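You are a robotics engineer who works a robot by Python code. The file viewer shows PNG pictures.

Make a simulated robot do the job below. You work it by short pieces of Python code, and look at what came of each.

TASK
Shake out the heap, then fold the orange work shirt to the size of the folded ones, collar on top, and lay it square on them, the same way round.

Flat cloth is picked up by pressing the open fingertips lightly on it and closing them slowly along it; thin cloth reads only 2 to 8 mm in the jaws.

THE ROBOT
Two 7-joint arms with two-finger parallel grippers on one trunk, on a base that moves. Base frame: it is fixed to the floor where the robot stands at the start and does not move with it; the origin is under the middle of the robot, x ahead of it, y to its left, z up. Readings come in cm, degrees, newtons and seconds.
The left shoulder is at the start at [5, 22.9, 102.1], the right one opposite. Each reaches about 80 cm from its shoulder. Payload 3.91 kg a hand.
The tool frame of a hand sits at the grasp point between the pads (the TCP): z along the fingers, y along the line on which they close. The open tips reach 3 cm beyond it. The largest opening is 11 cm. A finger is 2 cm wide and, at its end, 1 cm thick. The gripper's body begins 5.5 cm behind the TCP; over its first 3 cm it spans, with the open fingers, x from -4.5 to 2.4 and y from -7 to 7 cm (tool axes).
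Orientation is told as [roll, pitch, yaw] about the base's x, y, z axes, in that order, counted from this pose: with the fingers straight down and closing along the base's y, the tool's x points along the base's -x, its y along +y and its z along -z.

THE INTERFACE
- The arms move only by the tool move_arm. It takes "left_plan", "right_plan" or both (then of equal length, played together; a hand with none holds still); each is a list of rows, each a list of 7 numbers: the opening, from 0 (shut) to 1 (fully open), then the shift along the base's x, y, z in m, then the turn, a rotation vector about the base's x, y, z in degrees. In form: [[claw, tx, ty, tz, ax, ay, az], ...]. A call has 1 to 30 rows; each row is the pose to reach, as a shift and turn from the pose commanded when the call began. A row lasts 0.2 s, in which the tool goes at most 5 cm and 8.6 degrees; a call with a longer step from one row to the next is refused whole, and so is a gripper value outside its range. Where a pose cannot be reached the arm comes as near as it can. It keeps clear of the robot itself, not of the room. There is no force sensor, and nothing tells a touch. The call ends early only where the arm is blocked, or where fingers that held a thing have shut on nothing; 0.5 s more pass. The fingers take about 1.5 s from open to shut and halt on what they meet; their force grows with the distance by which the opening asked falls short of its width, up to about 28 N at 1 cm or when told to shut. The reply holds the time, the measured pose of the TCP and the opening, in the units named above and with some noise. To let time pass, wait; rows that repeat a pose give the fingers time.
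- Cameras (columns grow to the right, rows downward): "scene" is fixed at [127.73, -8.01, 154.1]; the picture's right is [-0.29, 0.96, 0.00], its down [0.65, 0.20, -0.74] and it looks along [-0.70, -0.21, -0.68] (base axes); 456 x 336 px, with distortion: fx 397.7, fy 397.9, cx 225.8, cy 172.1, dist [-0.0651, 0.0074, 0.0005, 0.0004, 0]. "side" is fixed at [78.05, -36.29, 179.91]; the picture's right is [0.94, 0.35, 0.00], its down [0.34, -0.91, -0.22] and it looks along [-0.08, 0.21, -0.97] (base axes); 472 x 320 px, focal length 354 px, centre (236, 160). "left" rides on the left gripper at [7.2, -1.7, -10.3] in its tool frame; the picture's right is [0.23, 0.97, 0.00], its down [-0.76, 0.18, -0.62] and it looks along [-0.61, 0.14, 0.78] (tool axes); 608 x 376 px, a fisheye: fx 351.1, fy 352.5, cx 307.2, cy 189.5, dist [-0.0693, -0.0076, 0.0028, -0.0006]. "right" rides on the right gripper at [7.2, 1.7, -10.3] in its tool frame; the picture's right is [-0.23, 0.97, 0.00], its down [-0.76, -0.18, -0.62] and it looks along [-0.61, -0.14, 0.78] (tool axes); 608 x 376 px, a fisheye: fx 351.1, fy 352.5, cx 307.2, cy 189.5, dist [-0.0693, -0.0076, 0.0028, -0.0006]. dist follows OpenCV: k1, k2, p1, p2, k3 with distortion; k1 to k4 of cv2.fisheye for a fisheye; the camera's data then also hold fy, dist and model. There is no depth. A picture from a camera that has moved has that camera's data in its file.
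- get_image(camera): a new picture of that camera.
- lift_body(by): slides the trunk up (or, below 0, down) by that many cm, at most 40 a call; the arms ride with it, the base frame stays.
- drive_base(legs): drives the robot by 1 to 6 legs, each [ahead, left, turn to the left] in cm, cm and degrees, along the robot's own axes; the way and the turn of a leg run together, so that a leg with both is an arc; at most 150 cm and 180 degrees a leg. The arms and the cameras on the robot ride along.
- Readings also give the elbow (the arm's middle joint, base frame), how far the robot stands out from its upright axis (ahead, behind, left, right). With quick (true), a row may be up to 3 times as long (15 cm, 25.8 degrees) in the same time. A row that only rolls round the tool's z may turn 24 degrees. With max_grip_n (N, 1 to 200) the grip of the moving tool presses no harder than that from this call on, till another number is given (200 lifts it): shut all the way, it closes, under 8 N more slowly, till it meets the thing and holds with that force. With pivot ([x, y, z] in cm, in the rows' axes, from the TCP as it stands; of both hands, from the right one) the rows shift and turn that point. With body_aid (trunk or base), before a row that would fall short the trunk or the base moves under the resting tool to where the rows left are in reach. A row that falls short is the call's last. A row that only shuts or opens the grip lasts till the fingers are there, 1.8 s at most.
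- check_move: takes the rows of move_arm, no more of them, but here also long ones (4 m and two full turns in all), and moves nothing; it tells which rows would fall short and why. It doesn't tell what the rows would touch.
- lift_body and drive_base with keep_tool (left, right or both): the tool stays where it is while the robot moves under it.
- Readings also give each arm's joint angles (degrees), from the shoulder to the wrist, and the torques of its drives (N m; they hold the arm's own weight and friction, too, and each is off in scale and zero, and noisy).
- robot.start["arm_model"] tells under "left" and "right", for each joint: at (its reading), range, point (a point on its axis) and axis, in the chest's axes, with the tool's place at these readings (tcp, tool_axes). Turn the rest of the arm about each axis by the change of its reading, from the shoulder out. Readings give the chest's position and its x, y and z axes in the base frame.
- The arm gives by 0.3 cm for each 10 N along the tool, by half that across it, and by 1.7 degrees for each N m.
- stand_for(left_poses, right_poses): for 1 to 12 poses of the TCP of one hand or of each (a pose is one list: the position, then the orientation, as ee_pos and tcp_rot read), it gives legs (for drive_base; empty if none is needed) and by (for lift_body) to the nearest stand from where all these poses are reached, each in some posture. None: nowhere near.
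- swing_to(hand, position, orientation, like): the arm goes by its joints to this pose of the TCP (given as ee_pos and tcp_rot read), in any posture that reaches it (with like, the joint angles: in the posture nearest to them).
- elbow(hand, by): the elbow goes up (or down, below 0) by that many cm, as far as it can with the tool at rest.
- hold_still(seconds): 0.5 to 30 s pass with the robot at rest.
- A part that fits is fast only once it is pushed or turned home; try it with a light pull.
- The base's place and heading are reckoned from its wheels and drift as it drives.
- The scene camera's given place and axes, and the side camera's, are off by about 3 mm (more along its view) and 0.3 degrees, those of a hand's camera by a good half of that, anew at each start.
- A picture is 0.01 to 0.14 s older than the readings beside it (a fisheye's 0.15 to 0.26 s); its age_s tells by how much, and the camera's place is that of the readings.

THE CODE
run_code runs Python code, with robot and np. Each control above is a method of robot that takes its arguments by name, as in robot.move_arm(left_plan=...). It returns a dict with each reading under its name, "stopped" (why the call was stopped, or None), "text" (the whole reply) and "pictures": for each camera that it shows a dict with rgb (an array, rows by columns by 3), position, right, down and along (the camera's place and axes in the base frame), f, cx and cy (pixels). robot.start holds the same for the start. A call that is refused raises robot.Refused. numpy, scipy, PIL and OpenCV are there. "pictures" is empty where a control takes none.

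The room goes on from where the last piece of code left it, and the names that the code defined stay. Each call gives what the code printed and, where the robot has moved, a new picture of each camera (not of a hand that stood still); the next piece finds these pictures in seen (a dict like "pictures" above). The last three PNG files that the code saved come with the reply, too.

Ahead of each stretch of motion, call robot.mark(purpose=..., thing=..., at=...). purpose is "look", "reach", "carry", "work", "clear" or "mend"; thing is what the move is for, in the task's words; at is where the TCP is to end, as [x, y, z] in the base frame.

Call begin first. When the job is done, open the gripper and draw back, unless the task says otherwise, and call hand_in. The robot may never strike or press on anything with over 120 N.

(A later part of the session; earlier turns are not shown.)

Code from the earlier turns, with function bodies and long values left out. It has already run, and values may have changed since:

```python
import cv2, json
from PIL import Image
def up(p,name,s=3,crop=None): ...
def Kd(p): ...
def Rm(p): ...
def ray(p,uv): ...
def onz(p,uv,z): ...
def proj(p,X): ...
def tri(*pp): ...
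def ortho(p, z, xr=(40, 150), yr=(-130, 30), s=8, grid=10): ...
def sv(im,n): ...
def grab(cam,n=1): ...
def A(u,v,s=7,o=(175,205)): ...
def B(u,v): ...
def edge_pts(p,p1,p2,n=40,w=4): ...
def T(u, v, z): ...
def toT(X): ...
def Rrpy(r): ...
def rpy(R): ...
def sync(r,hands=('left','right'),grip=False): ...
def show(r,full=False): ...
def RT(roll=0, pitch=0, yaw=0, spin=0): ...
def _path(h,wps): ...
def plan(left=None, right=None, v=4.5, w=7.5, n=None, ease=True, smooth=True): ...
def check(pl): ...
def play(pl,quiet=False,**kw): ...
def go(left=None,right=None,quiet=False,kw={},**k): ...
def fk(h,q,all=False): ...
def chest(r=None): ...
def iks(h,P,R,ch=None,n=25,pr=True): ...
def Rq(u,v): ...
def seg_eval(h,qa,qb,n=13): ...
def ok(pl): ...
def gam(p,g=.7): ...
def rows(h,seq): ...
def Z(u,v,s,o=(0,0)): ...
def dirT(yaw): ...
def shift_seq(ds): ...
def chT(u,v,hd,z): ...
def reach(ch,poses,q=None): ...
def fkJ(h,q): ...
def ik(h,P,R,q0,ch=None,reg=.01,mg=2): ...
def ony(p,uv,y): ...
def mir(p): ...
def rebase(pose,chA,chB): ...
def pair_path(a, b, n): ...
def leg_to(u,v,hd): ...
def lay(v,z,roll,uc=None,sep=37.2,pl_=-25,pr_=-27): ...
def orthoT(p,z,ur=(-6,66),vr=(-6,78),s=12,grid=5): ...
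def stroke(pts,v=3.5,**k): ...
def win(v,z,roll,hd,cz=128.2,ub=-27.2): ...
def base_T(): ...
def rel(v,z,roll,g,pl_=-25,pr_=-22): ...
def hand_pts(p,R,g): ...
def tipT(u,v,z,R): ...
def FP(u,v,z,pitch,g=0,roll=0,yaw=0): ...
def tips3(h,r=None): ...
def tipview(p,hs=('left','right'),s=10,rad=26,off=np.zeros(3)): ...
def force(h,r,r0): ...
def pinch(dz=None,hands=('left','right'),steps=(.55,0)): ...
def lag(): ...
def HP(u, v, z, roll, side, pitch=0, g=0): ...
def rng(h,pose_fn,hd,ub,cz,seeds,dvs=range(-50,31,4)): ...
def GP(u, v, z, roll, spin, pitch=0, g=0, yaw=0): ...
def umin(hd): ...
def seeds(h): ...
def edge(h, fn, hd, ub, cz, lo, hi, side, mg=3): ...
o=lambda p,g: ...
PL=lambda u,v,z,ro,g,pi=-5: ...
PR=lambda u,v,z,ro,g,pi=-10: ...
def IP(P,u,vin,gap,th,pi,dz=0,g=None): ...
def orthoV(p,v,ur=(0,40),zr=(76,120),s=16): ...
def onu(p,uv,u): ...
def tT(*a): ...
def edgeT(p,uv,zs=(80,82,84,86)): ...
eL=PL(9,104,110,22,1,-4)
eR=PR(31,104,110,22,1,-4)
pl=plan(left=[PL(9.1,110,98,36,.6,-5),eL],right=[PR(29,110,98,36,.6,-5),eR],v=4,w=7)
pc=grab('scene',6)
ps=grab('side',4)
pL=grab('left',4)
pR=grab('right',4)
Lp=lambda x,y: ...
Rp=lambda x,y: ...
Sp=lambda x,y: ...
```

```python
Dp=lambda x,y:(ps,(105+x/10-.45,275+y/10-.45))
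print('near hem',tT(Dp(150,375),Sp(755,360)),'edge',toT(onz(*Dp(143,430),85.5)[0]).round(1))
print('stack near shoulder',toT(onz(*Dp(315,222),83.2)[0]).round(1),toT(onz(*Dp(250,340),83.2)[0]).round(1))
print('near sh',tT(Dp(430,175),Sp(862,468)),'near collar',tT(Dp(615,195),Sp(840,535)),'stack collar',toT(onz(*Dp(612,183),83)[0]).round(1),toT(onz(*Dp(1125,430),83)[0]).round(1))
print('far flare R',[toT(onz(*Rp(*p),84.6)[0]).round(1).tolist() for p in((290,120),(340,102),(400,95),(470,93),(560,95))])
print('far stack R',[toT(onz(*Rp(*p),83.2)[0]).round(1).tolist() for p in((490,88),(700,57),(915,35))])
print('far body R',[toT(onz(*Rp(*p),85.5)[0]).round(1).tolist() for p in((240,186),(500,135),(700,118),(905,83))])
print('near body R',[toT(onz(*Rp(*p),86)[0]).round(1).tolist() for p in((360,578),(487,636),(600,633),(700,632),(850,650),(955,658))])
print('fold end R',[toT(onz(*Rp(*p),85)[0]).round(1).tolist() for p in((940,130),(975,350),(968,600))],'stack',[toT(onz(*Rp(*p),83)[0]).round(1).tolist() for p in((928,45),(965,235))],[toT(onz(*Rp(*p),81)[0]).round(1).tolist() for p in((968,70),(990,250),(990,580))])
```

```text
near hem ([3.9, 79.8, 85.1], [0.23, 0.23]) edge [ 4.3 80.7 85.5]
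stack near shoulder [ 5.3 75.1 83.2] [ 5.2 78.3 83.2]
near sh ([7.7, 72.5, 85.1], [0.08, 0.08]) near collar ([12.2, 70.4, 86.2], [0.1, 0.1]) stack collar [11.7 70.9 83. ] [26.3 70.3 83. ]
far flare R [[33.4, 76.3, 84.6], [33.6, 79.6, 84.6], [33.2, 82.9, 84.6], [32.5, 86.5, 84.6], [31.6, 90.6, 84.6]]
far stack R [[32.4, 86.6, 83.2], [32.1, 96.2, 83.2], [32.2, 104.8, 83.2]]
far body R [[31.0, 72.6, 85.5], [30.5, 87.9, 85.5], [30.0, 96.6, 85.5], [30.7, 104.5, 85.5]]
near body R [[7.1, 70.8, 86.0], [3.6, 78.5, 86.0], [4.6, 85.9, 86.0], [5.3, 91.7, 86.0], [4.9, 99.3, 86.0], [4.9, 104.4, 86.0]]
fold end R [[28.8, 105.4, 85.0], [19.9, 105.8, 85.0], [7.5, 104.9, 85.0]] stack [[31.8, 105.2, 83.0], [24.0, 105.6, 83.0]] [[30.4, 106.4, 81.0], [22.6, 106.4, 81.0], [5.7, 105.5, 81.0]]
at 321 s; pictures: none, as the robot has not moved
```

```python
g=.33
seqL=[PL(0,82.3,88,0,g,0),PL(0,82.3,83.8,0,g,0),PL(4,82.3,83.8,0,g,0),PL(4,82,93,0,g,0),PL(36,80,92,0,g,-8),PL(36,80,83.9,0,g,-8),PL(32.4,80,83.9,0,g,-8),PL(33,82,105,0,1,-8)]
q=reach(chest(),[(p,None) for p in seqL])
pl=plan(left=[PL(3,90,100,9,.6,-2),PL(-0.3,82.3,87.5,0,g,0)],v=4.2,w=7)
if ok(pl):
    robot.mark(purpose='work',thing='pat the near hem corner of the orange work shirt flush with the folded ones',at=[float(x) for x in seqL[2][0]])
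    r=play(pl)
pL=grab('left',3);ps=grab('side',3)
up(pL,'a.png',2)
Image.fromarray(np.hstack([orthoT(pL,z,ur=(-4,20),vr=(68,98),s=22,grid=2) for z in(83.2,85)])).save('b.png')
```

```text
l [ 0. 82. 91.] e1.1 q[92, 98, -127, 142, -118, 69, -130] el[-18.  62. 121.] | 
l [ 0. 82. 87.] e0.0 q[87, 92, -133, 139, -128, 62, -123] el[-16.  61. 121.] | 
l [ 4. 82. 87.] e0.0 q[89, 86, -130, 134, -121, 62, -124] el[-12.  62. 121.] | 
l [ 4. 82. 96.] e0.1 q[99, 96, -118, 142, -106, 79, -132] el[-17.  61. 121.] | 
l [36. 80. 95.] e0.0 q[90, 50, -105, 75, -90, 67, -155] el[  6.  70. 122.] | 
l [36. 80. 87.] e0.0 q[81, 46, -107, 68, -91, 58, -156] el[  7.  72. 118.] | 
l [32. 80. 87.] e0.0 q[82, 52, -108, 79, -95, 57, -150] el[  4.  69. 119.] | 
l [ 33.  82. 108.] e0.0 q[103, 55, -101, 87, -87, 84, -149] el[  3.  68. 126.] | 
10 rows: left hand would fall short: row 4, 5, 6, 7, 8, 9, 10 (row 4: joint 4 at its end (1 is at the shoulder); short by 3.9 cm and 3.0 degrees; the last pose is in reach with the trunk moved by 5.0 cm; with body_aid the robot looks for a place from which the rows are in reach)
at 321 s; pictures: scene, side, a.png, b.png
```

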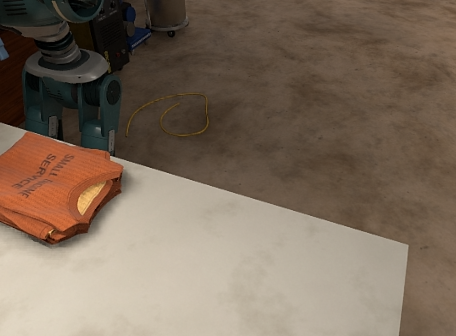

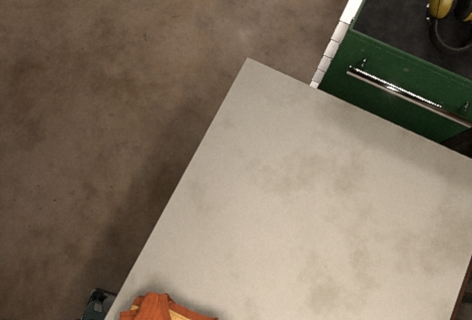

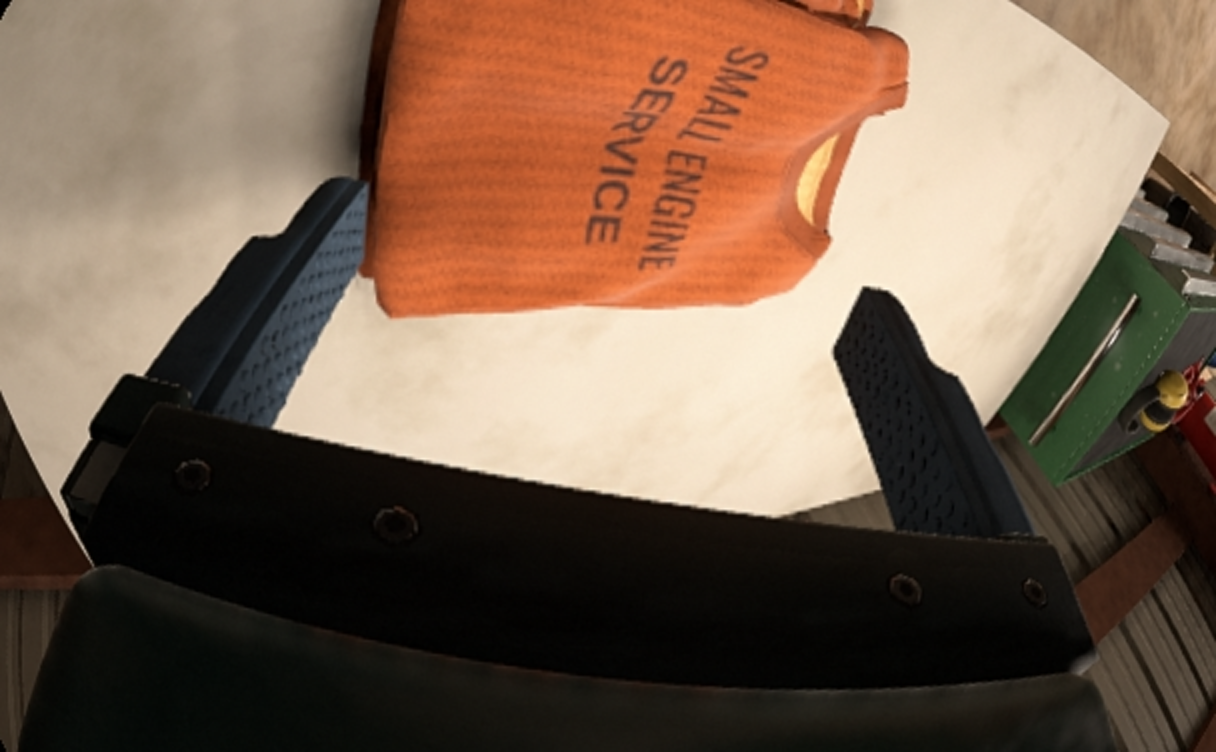

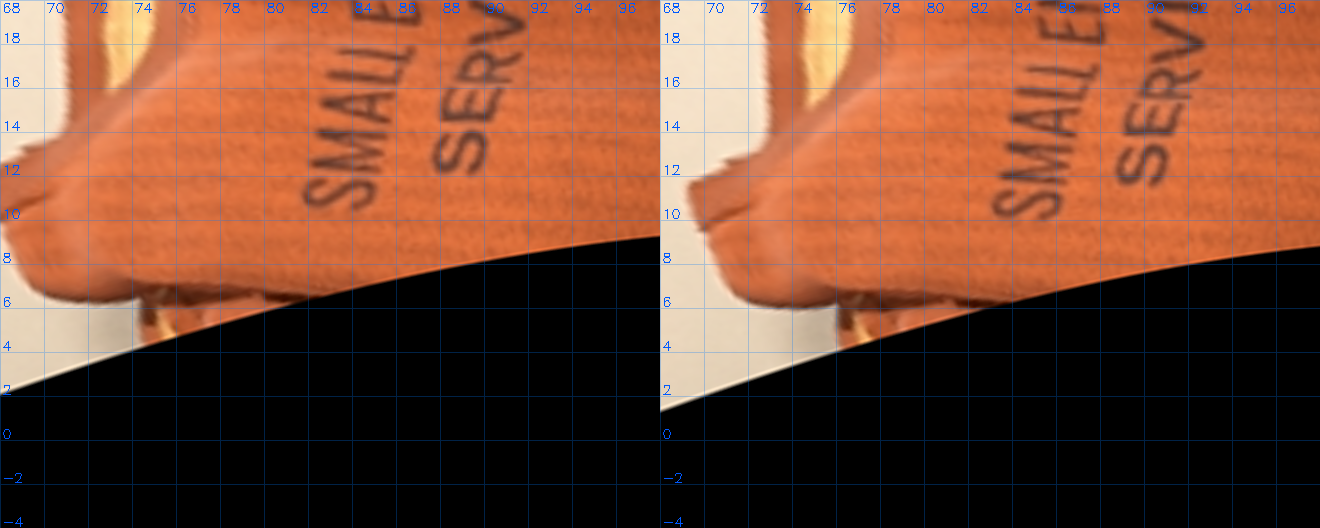

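```python
pl=plan(left=[PL(8.5,92,98,9,.65,8),PL(3,84.5,91,2,.4,13),PL(-0.3,82.3,87,0,g,14)],v=4.2,w=7)
q=reach(chest(),[(p,None) for p in pl['left'][1::2]])
if ok(pl):
    robot.mark(purpose='work',thing='pat the near hem corner of the orange work shirt flush with the folded ones',at=[float(x) for x in PL(4,82.3,83.9,0,g,12)[0]])
    r=play(pl)
    pL=grab('left',3);ps=grab('side',3)
    up(pL,'a.png',2)
    Image.fromarray(np.hstack([orthoT(pL,z,ur=(-4,20),vr=(68,98),s=22,grid=2) for z in(83.2,85)])).save('b.png')
```

```text
l [  9. 101. 108.] e0.0 q[116, 33, -107, 131, -73, 92, -88] el[  9.  77. 134.] | 
l [  9.  95. 103.] e0.0 q[111, 49, -114, 134, -82, 88, -98] el[  5.  70. 129.] | 
l [ 8. 89. 98.] e0.0 q[106, 64, -120, 135, -89, 84, -111] el[ -1.  65. 126.] | 
l [ 4. 85. 94.] e0.0 q[102, 80, -127, 136, -97, 80, -124] el[ -9.  62. 123.] | 
l [ 0. 82. 90.] e0.0 q[97, 87, -132, 135, -104, 75, -130] el[-12.  62. 121.] | 
10 rows: every row is in reach
t 323.9 stopped None base [28.58, -95.64, -6.3] chest [28.55, -95.65, 122.22]
  left [53.22, -65.06, 89.92] T [ 0.4 82.3 89.9] [0.0, 14.0, -6.2] w 3.6 q [94.1, 87.8, -128.6, 135.3, -104.3, 75.2, -130.5] elb [42.5, -43.1, 121.2]
  right [81.0, -90.98, 112.83] T [ 30.8 105.1 112.8] [-22.2, 3.6, 172.6] w 10.97 q [88.2, 1.1, -70.7, 67.0, -93.3, 85.4, 65.0] elb [61.89, -121.2, 121.92]
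at 324 s; pictures: scene, left, side, a.png, b.png
```

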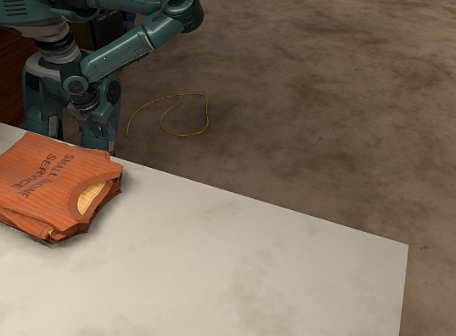

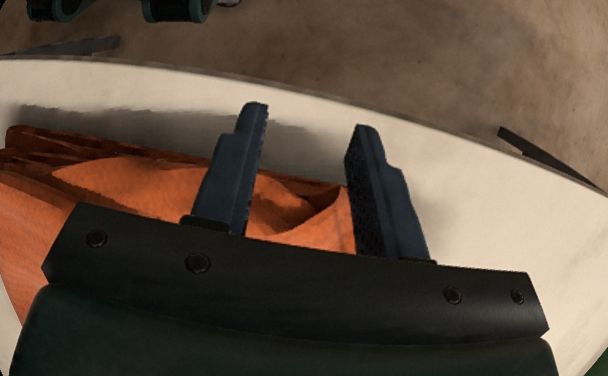

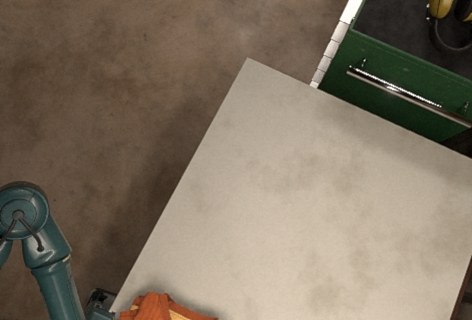

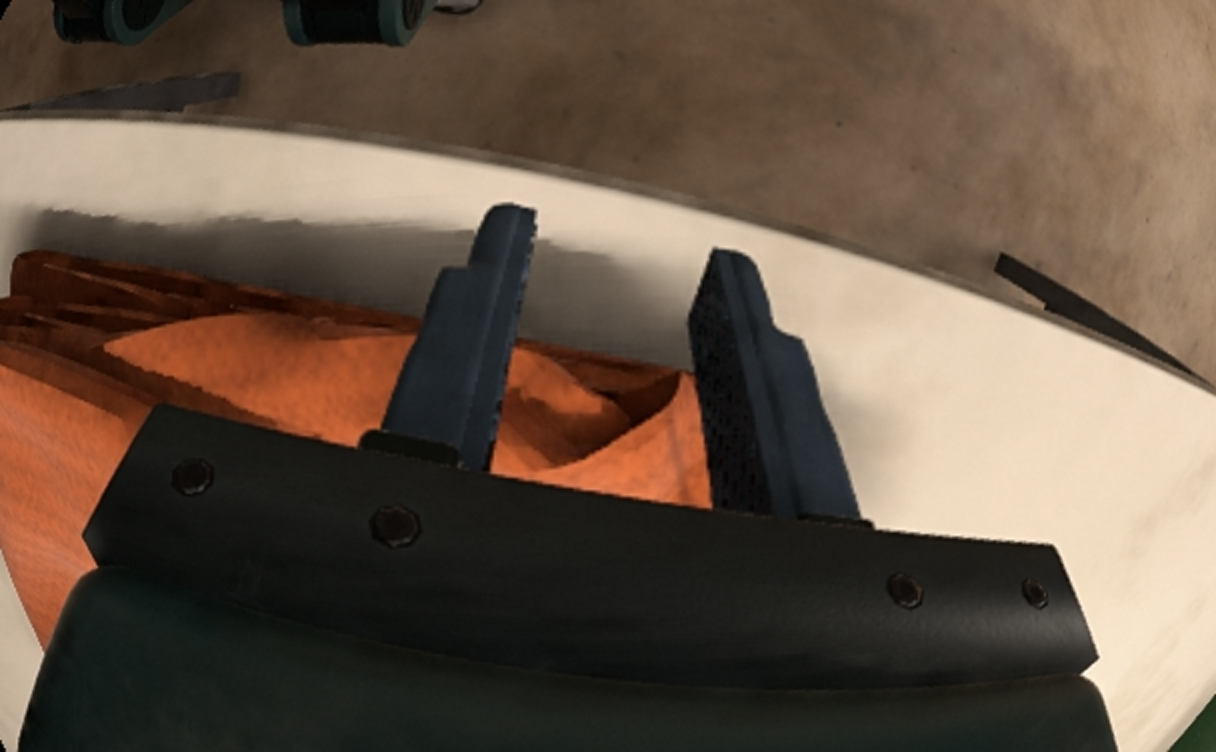

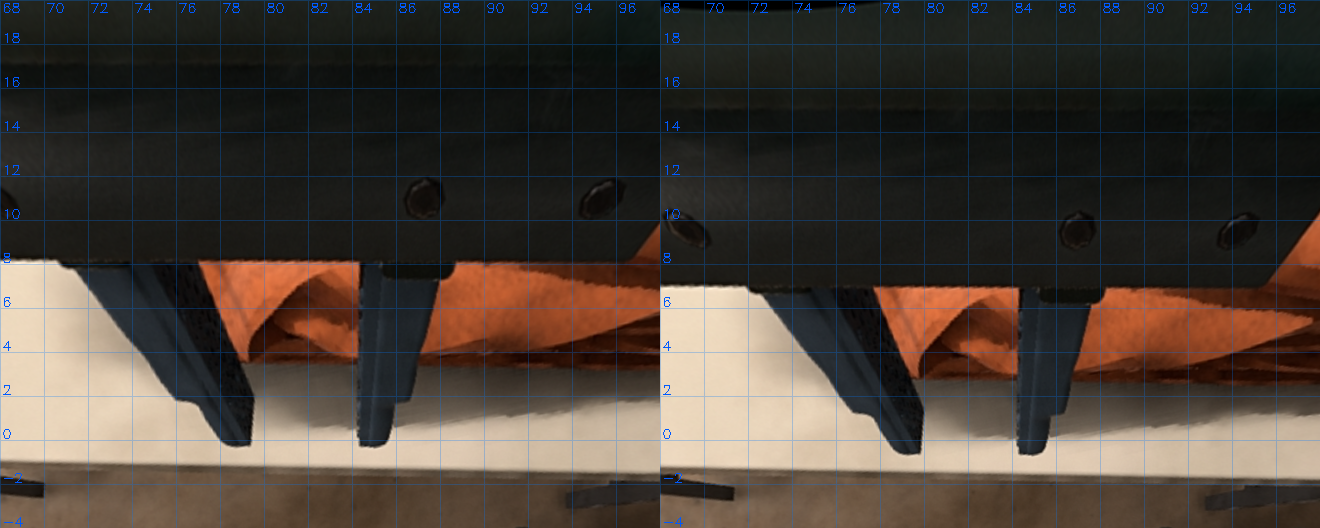

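```python
g=.4
pl=plan(left=[PL(0.3,83,84.1,0,g,13),PL(4.0,83,84.0,0,g,12)],v=1.3,w=5)
if ok(pl): r=play(pl,quiet=True)
pA=grab('left',2);sA=grab('scene',3)
pl=plan(left=[PL(2.2,83,85.5,0,g,12),PL(3.2,82.8,90.5,0,g,11),PL(12,82,93,0,g,6),PL(30,80.5,92.5,0,g,-6),PL(36.2,80,87.5,0,g,-9)],v=4.2,w=7)
if not r.get('bad') and ok(pl):
    robot.mark(purpose='work',thing='pat the far hem corner of the orange work shirt flush with the folded ones',at=[float(x) for x in PL(32.4,80,84,0,g,-9)[0]])
    r=play(pl)
pL=grab('left',3);ps=grab('side',3);pc=grab('scene',4)
up(pA,'a.png',2)
Image.fromarray(np.hstack([orthoT(pL,84.5,ur=(22,42),vr=(68,96),s=22,grid=2),orthoT(ps,85,ur=(0,20),vr=(64,88),s=22,grid=2)])).save('b.png')
up(pc,'c.png',7,(0,100,160,270))
```

```text
7 rows: every row is in reach
11 rows: every row is in reach
t 328.6 stopped None base [28.59, -95.64, -6.3] chest [28.55, -95.64, 122.27]
  left [88.54, -66.59, 90.5] T [35.7 80.1 90.5] [-0.1, -9.0, -6.2] w 4.4 q [83.8, 49.1, -104.9, 72.3, -91.9, 61.8, -154.7] elb [60.11, -53.9, 119.4]
  right [80.96, -90.98, 112.85] T [ 30.8 105.1 112.8] [-22.2, 3.6, 172.6] w 10.97 q [88.2, 1.2, -70.7, 67.1, -93.3, 85.3, 65.0] elb [61.89, -121.21, 122.0]
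at 329 s; pictures: scene, left, side, a.png, b.png, c.png
```

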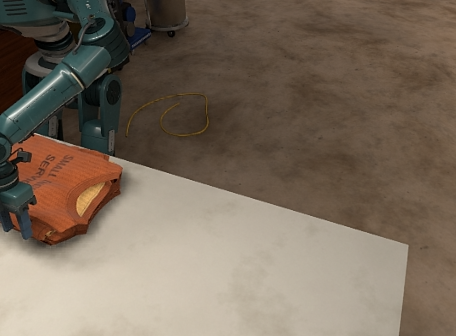

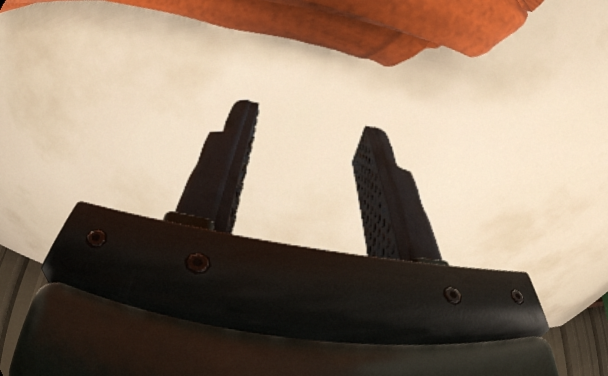

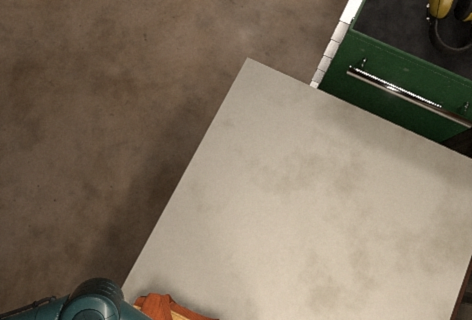

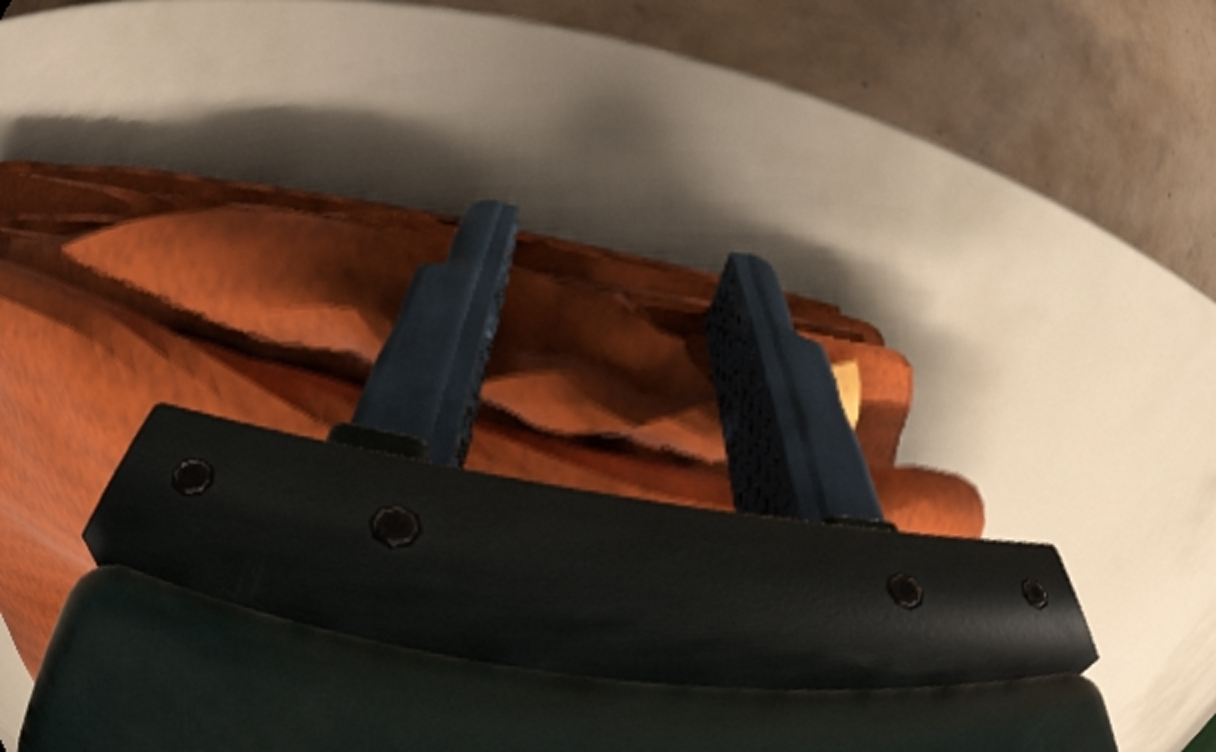

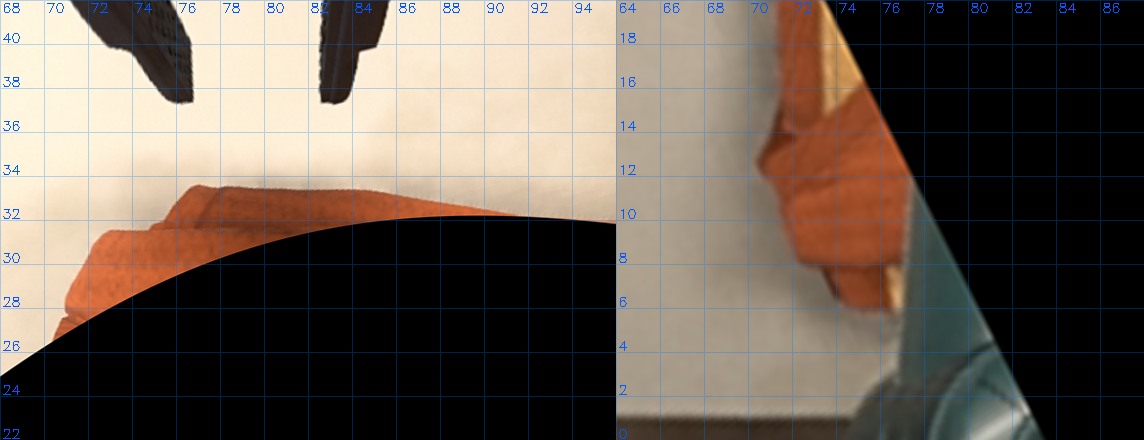

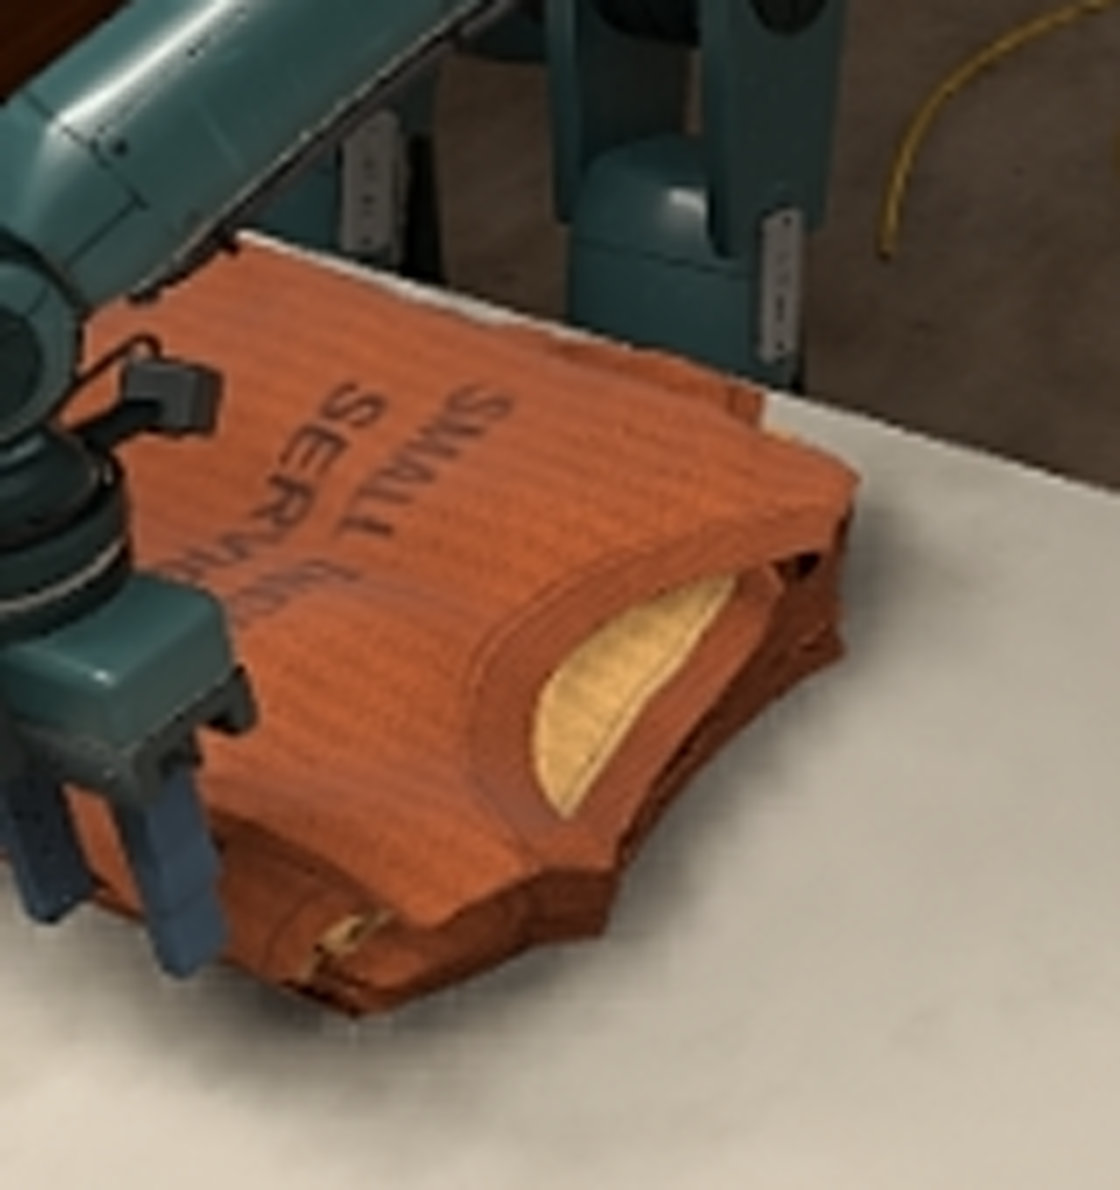

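```python
pl=plan(left=[PL(36,80.3,84.4,0,g,-10),PL(32.8,80.3,84.2,0,g,-10)],v=1.3,w=5)
if ok(pl): r=play(pl,quiet=True)
pA=grab('left',2)
endL=PL(22,76,108,0,1,-8)
pl=plan(left=[PL(34.6,80.3,85.6,0,g,-10),PL(35,80,91,0,.45,-9),PL(31,78.5,100,0,.75,-8),endL],v=4.2,w=7)
if not r.get('bad') and ok(pl):
    robot.mark(purpose='clear',thing='folded orange work shirt',at=[float(x) for x in endL[0]])
    r=play(pl)
pL=grab('left',3);pR=grab('right',3);ps=grab('side',3);pc=grab('scene',4)
up(pc,'a.png',7,(0,100,160,270));up(pR,'b.png',3,(100,0,500,260))
Image.fromarray(np.hstack([orthoT(p,85,ur=(-2,40),vr=(65,111),s=16) for p in(pc,pR)])).save('c.png')
```

```text
6 rows: every row is in reach
9 rows: every row is in reach
t 332.9 stopped None base [28.59, -95.64, -6.3] chest [28.55, -95.64, 122.28]
  left [74.88, -61.02, 110.98] T [ 21.5  76.  111. ] [-0.3, -8.1, -6.1] w 11.0 q [107.6, 78.4, -95.9, 108.2, -86.9, 92.4, -149.9] elb [47.3, -44.6, 124.58]
  right [80.96, -90.98, 112.84] T [ 30.8 105.1 112.8] [-22.2, 3.6, 172.6] w 10.97 q [88.2, 1.2, -70.7, 67.1, -93.3, 85.3, 65.0] elb [61.89, -121.21, 122.0]
at 333 s; pictures: scene, left, side, a.png, b.png, c.png
```

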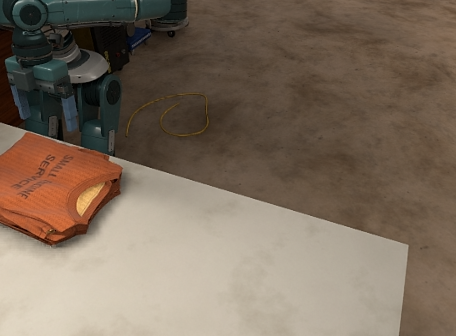

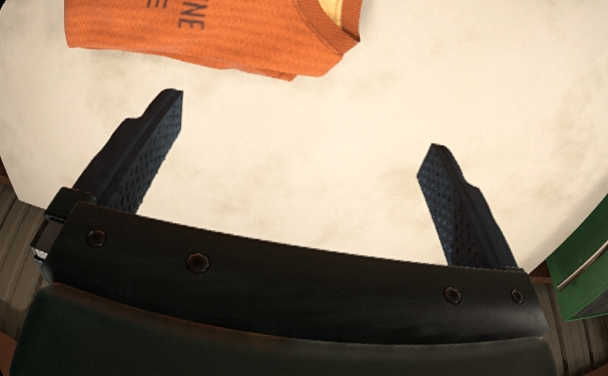

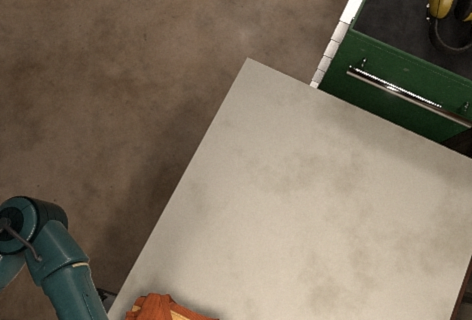

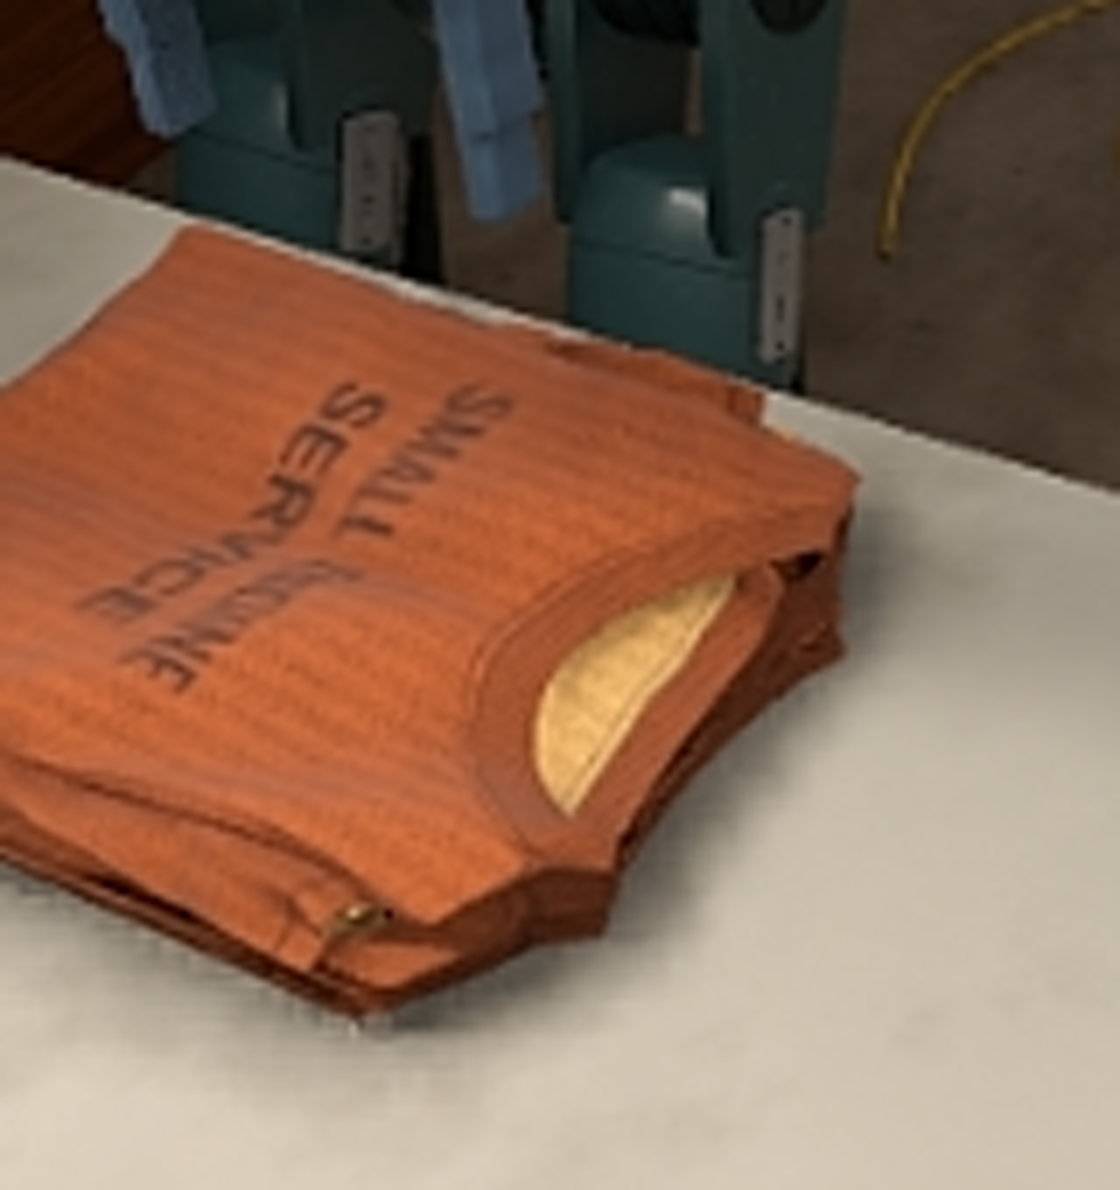

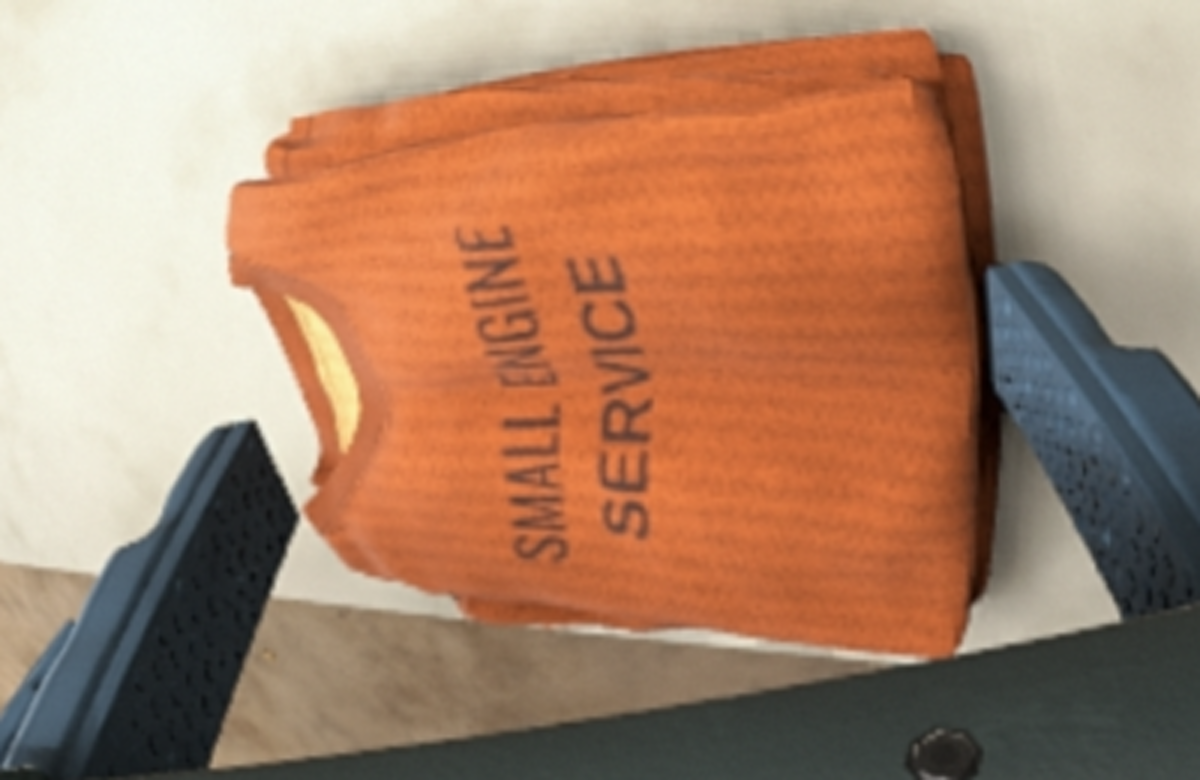

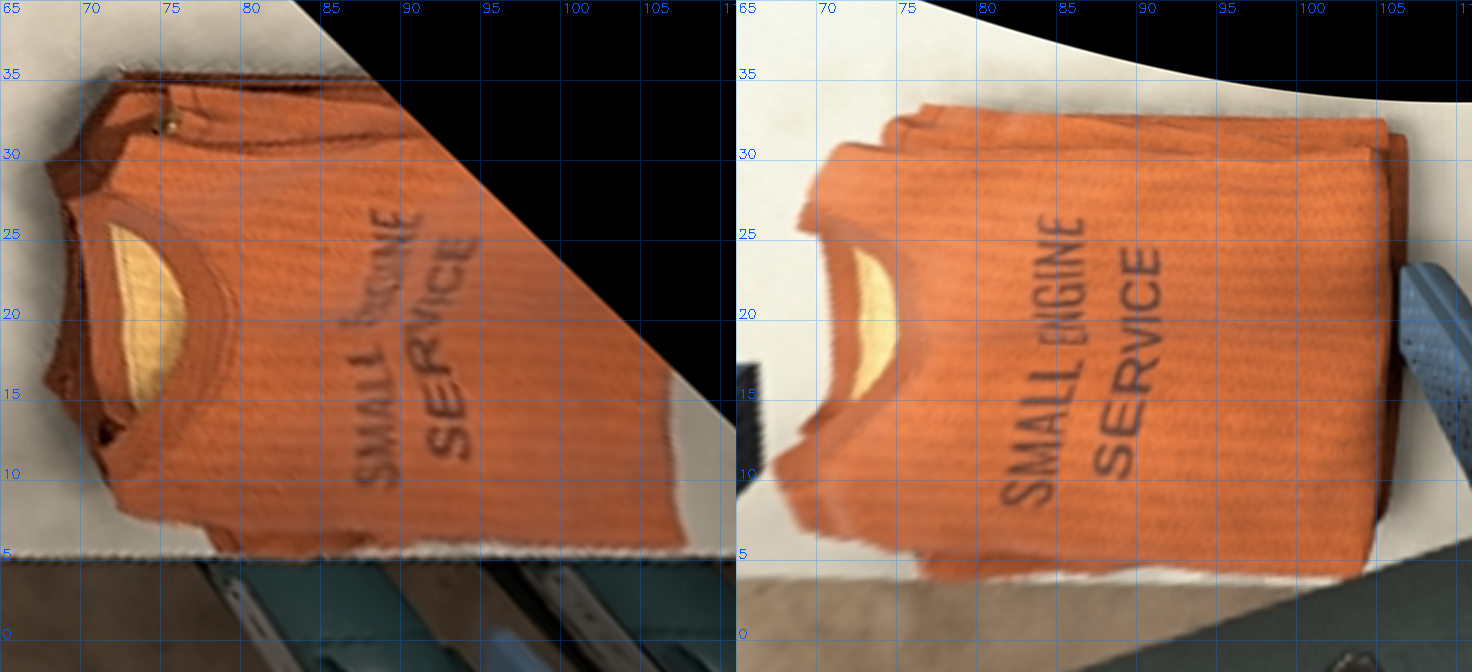

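Request:
hand_in()

```text
Handed in.
```

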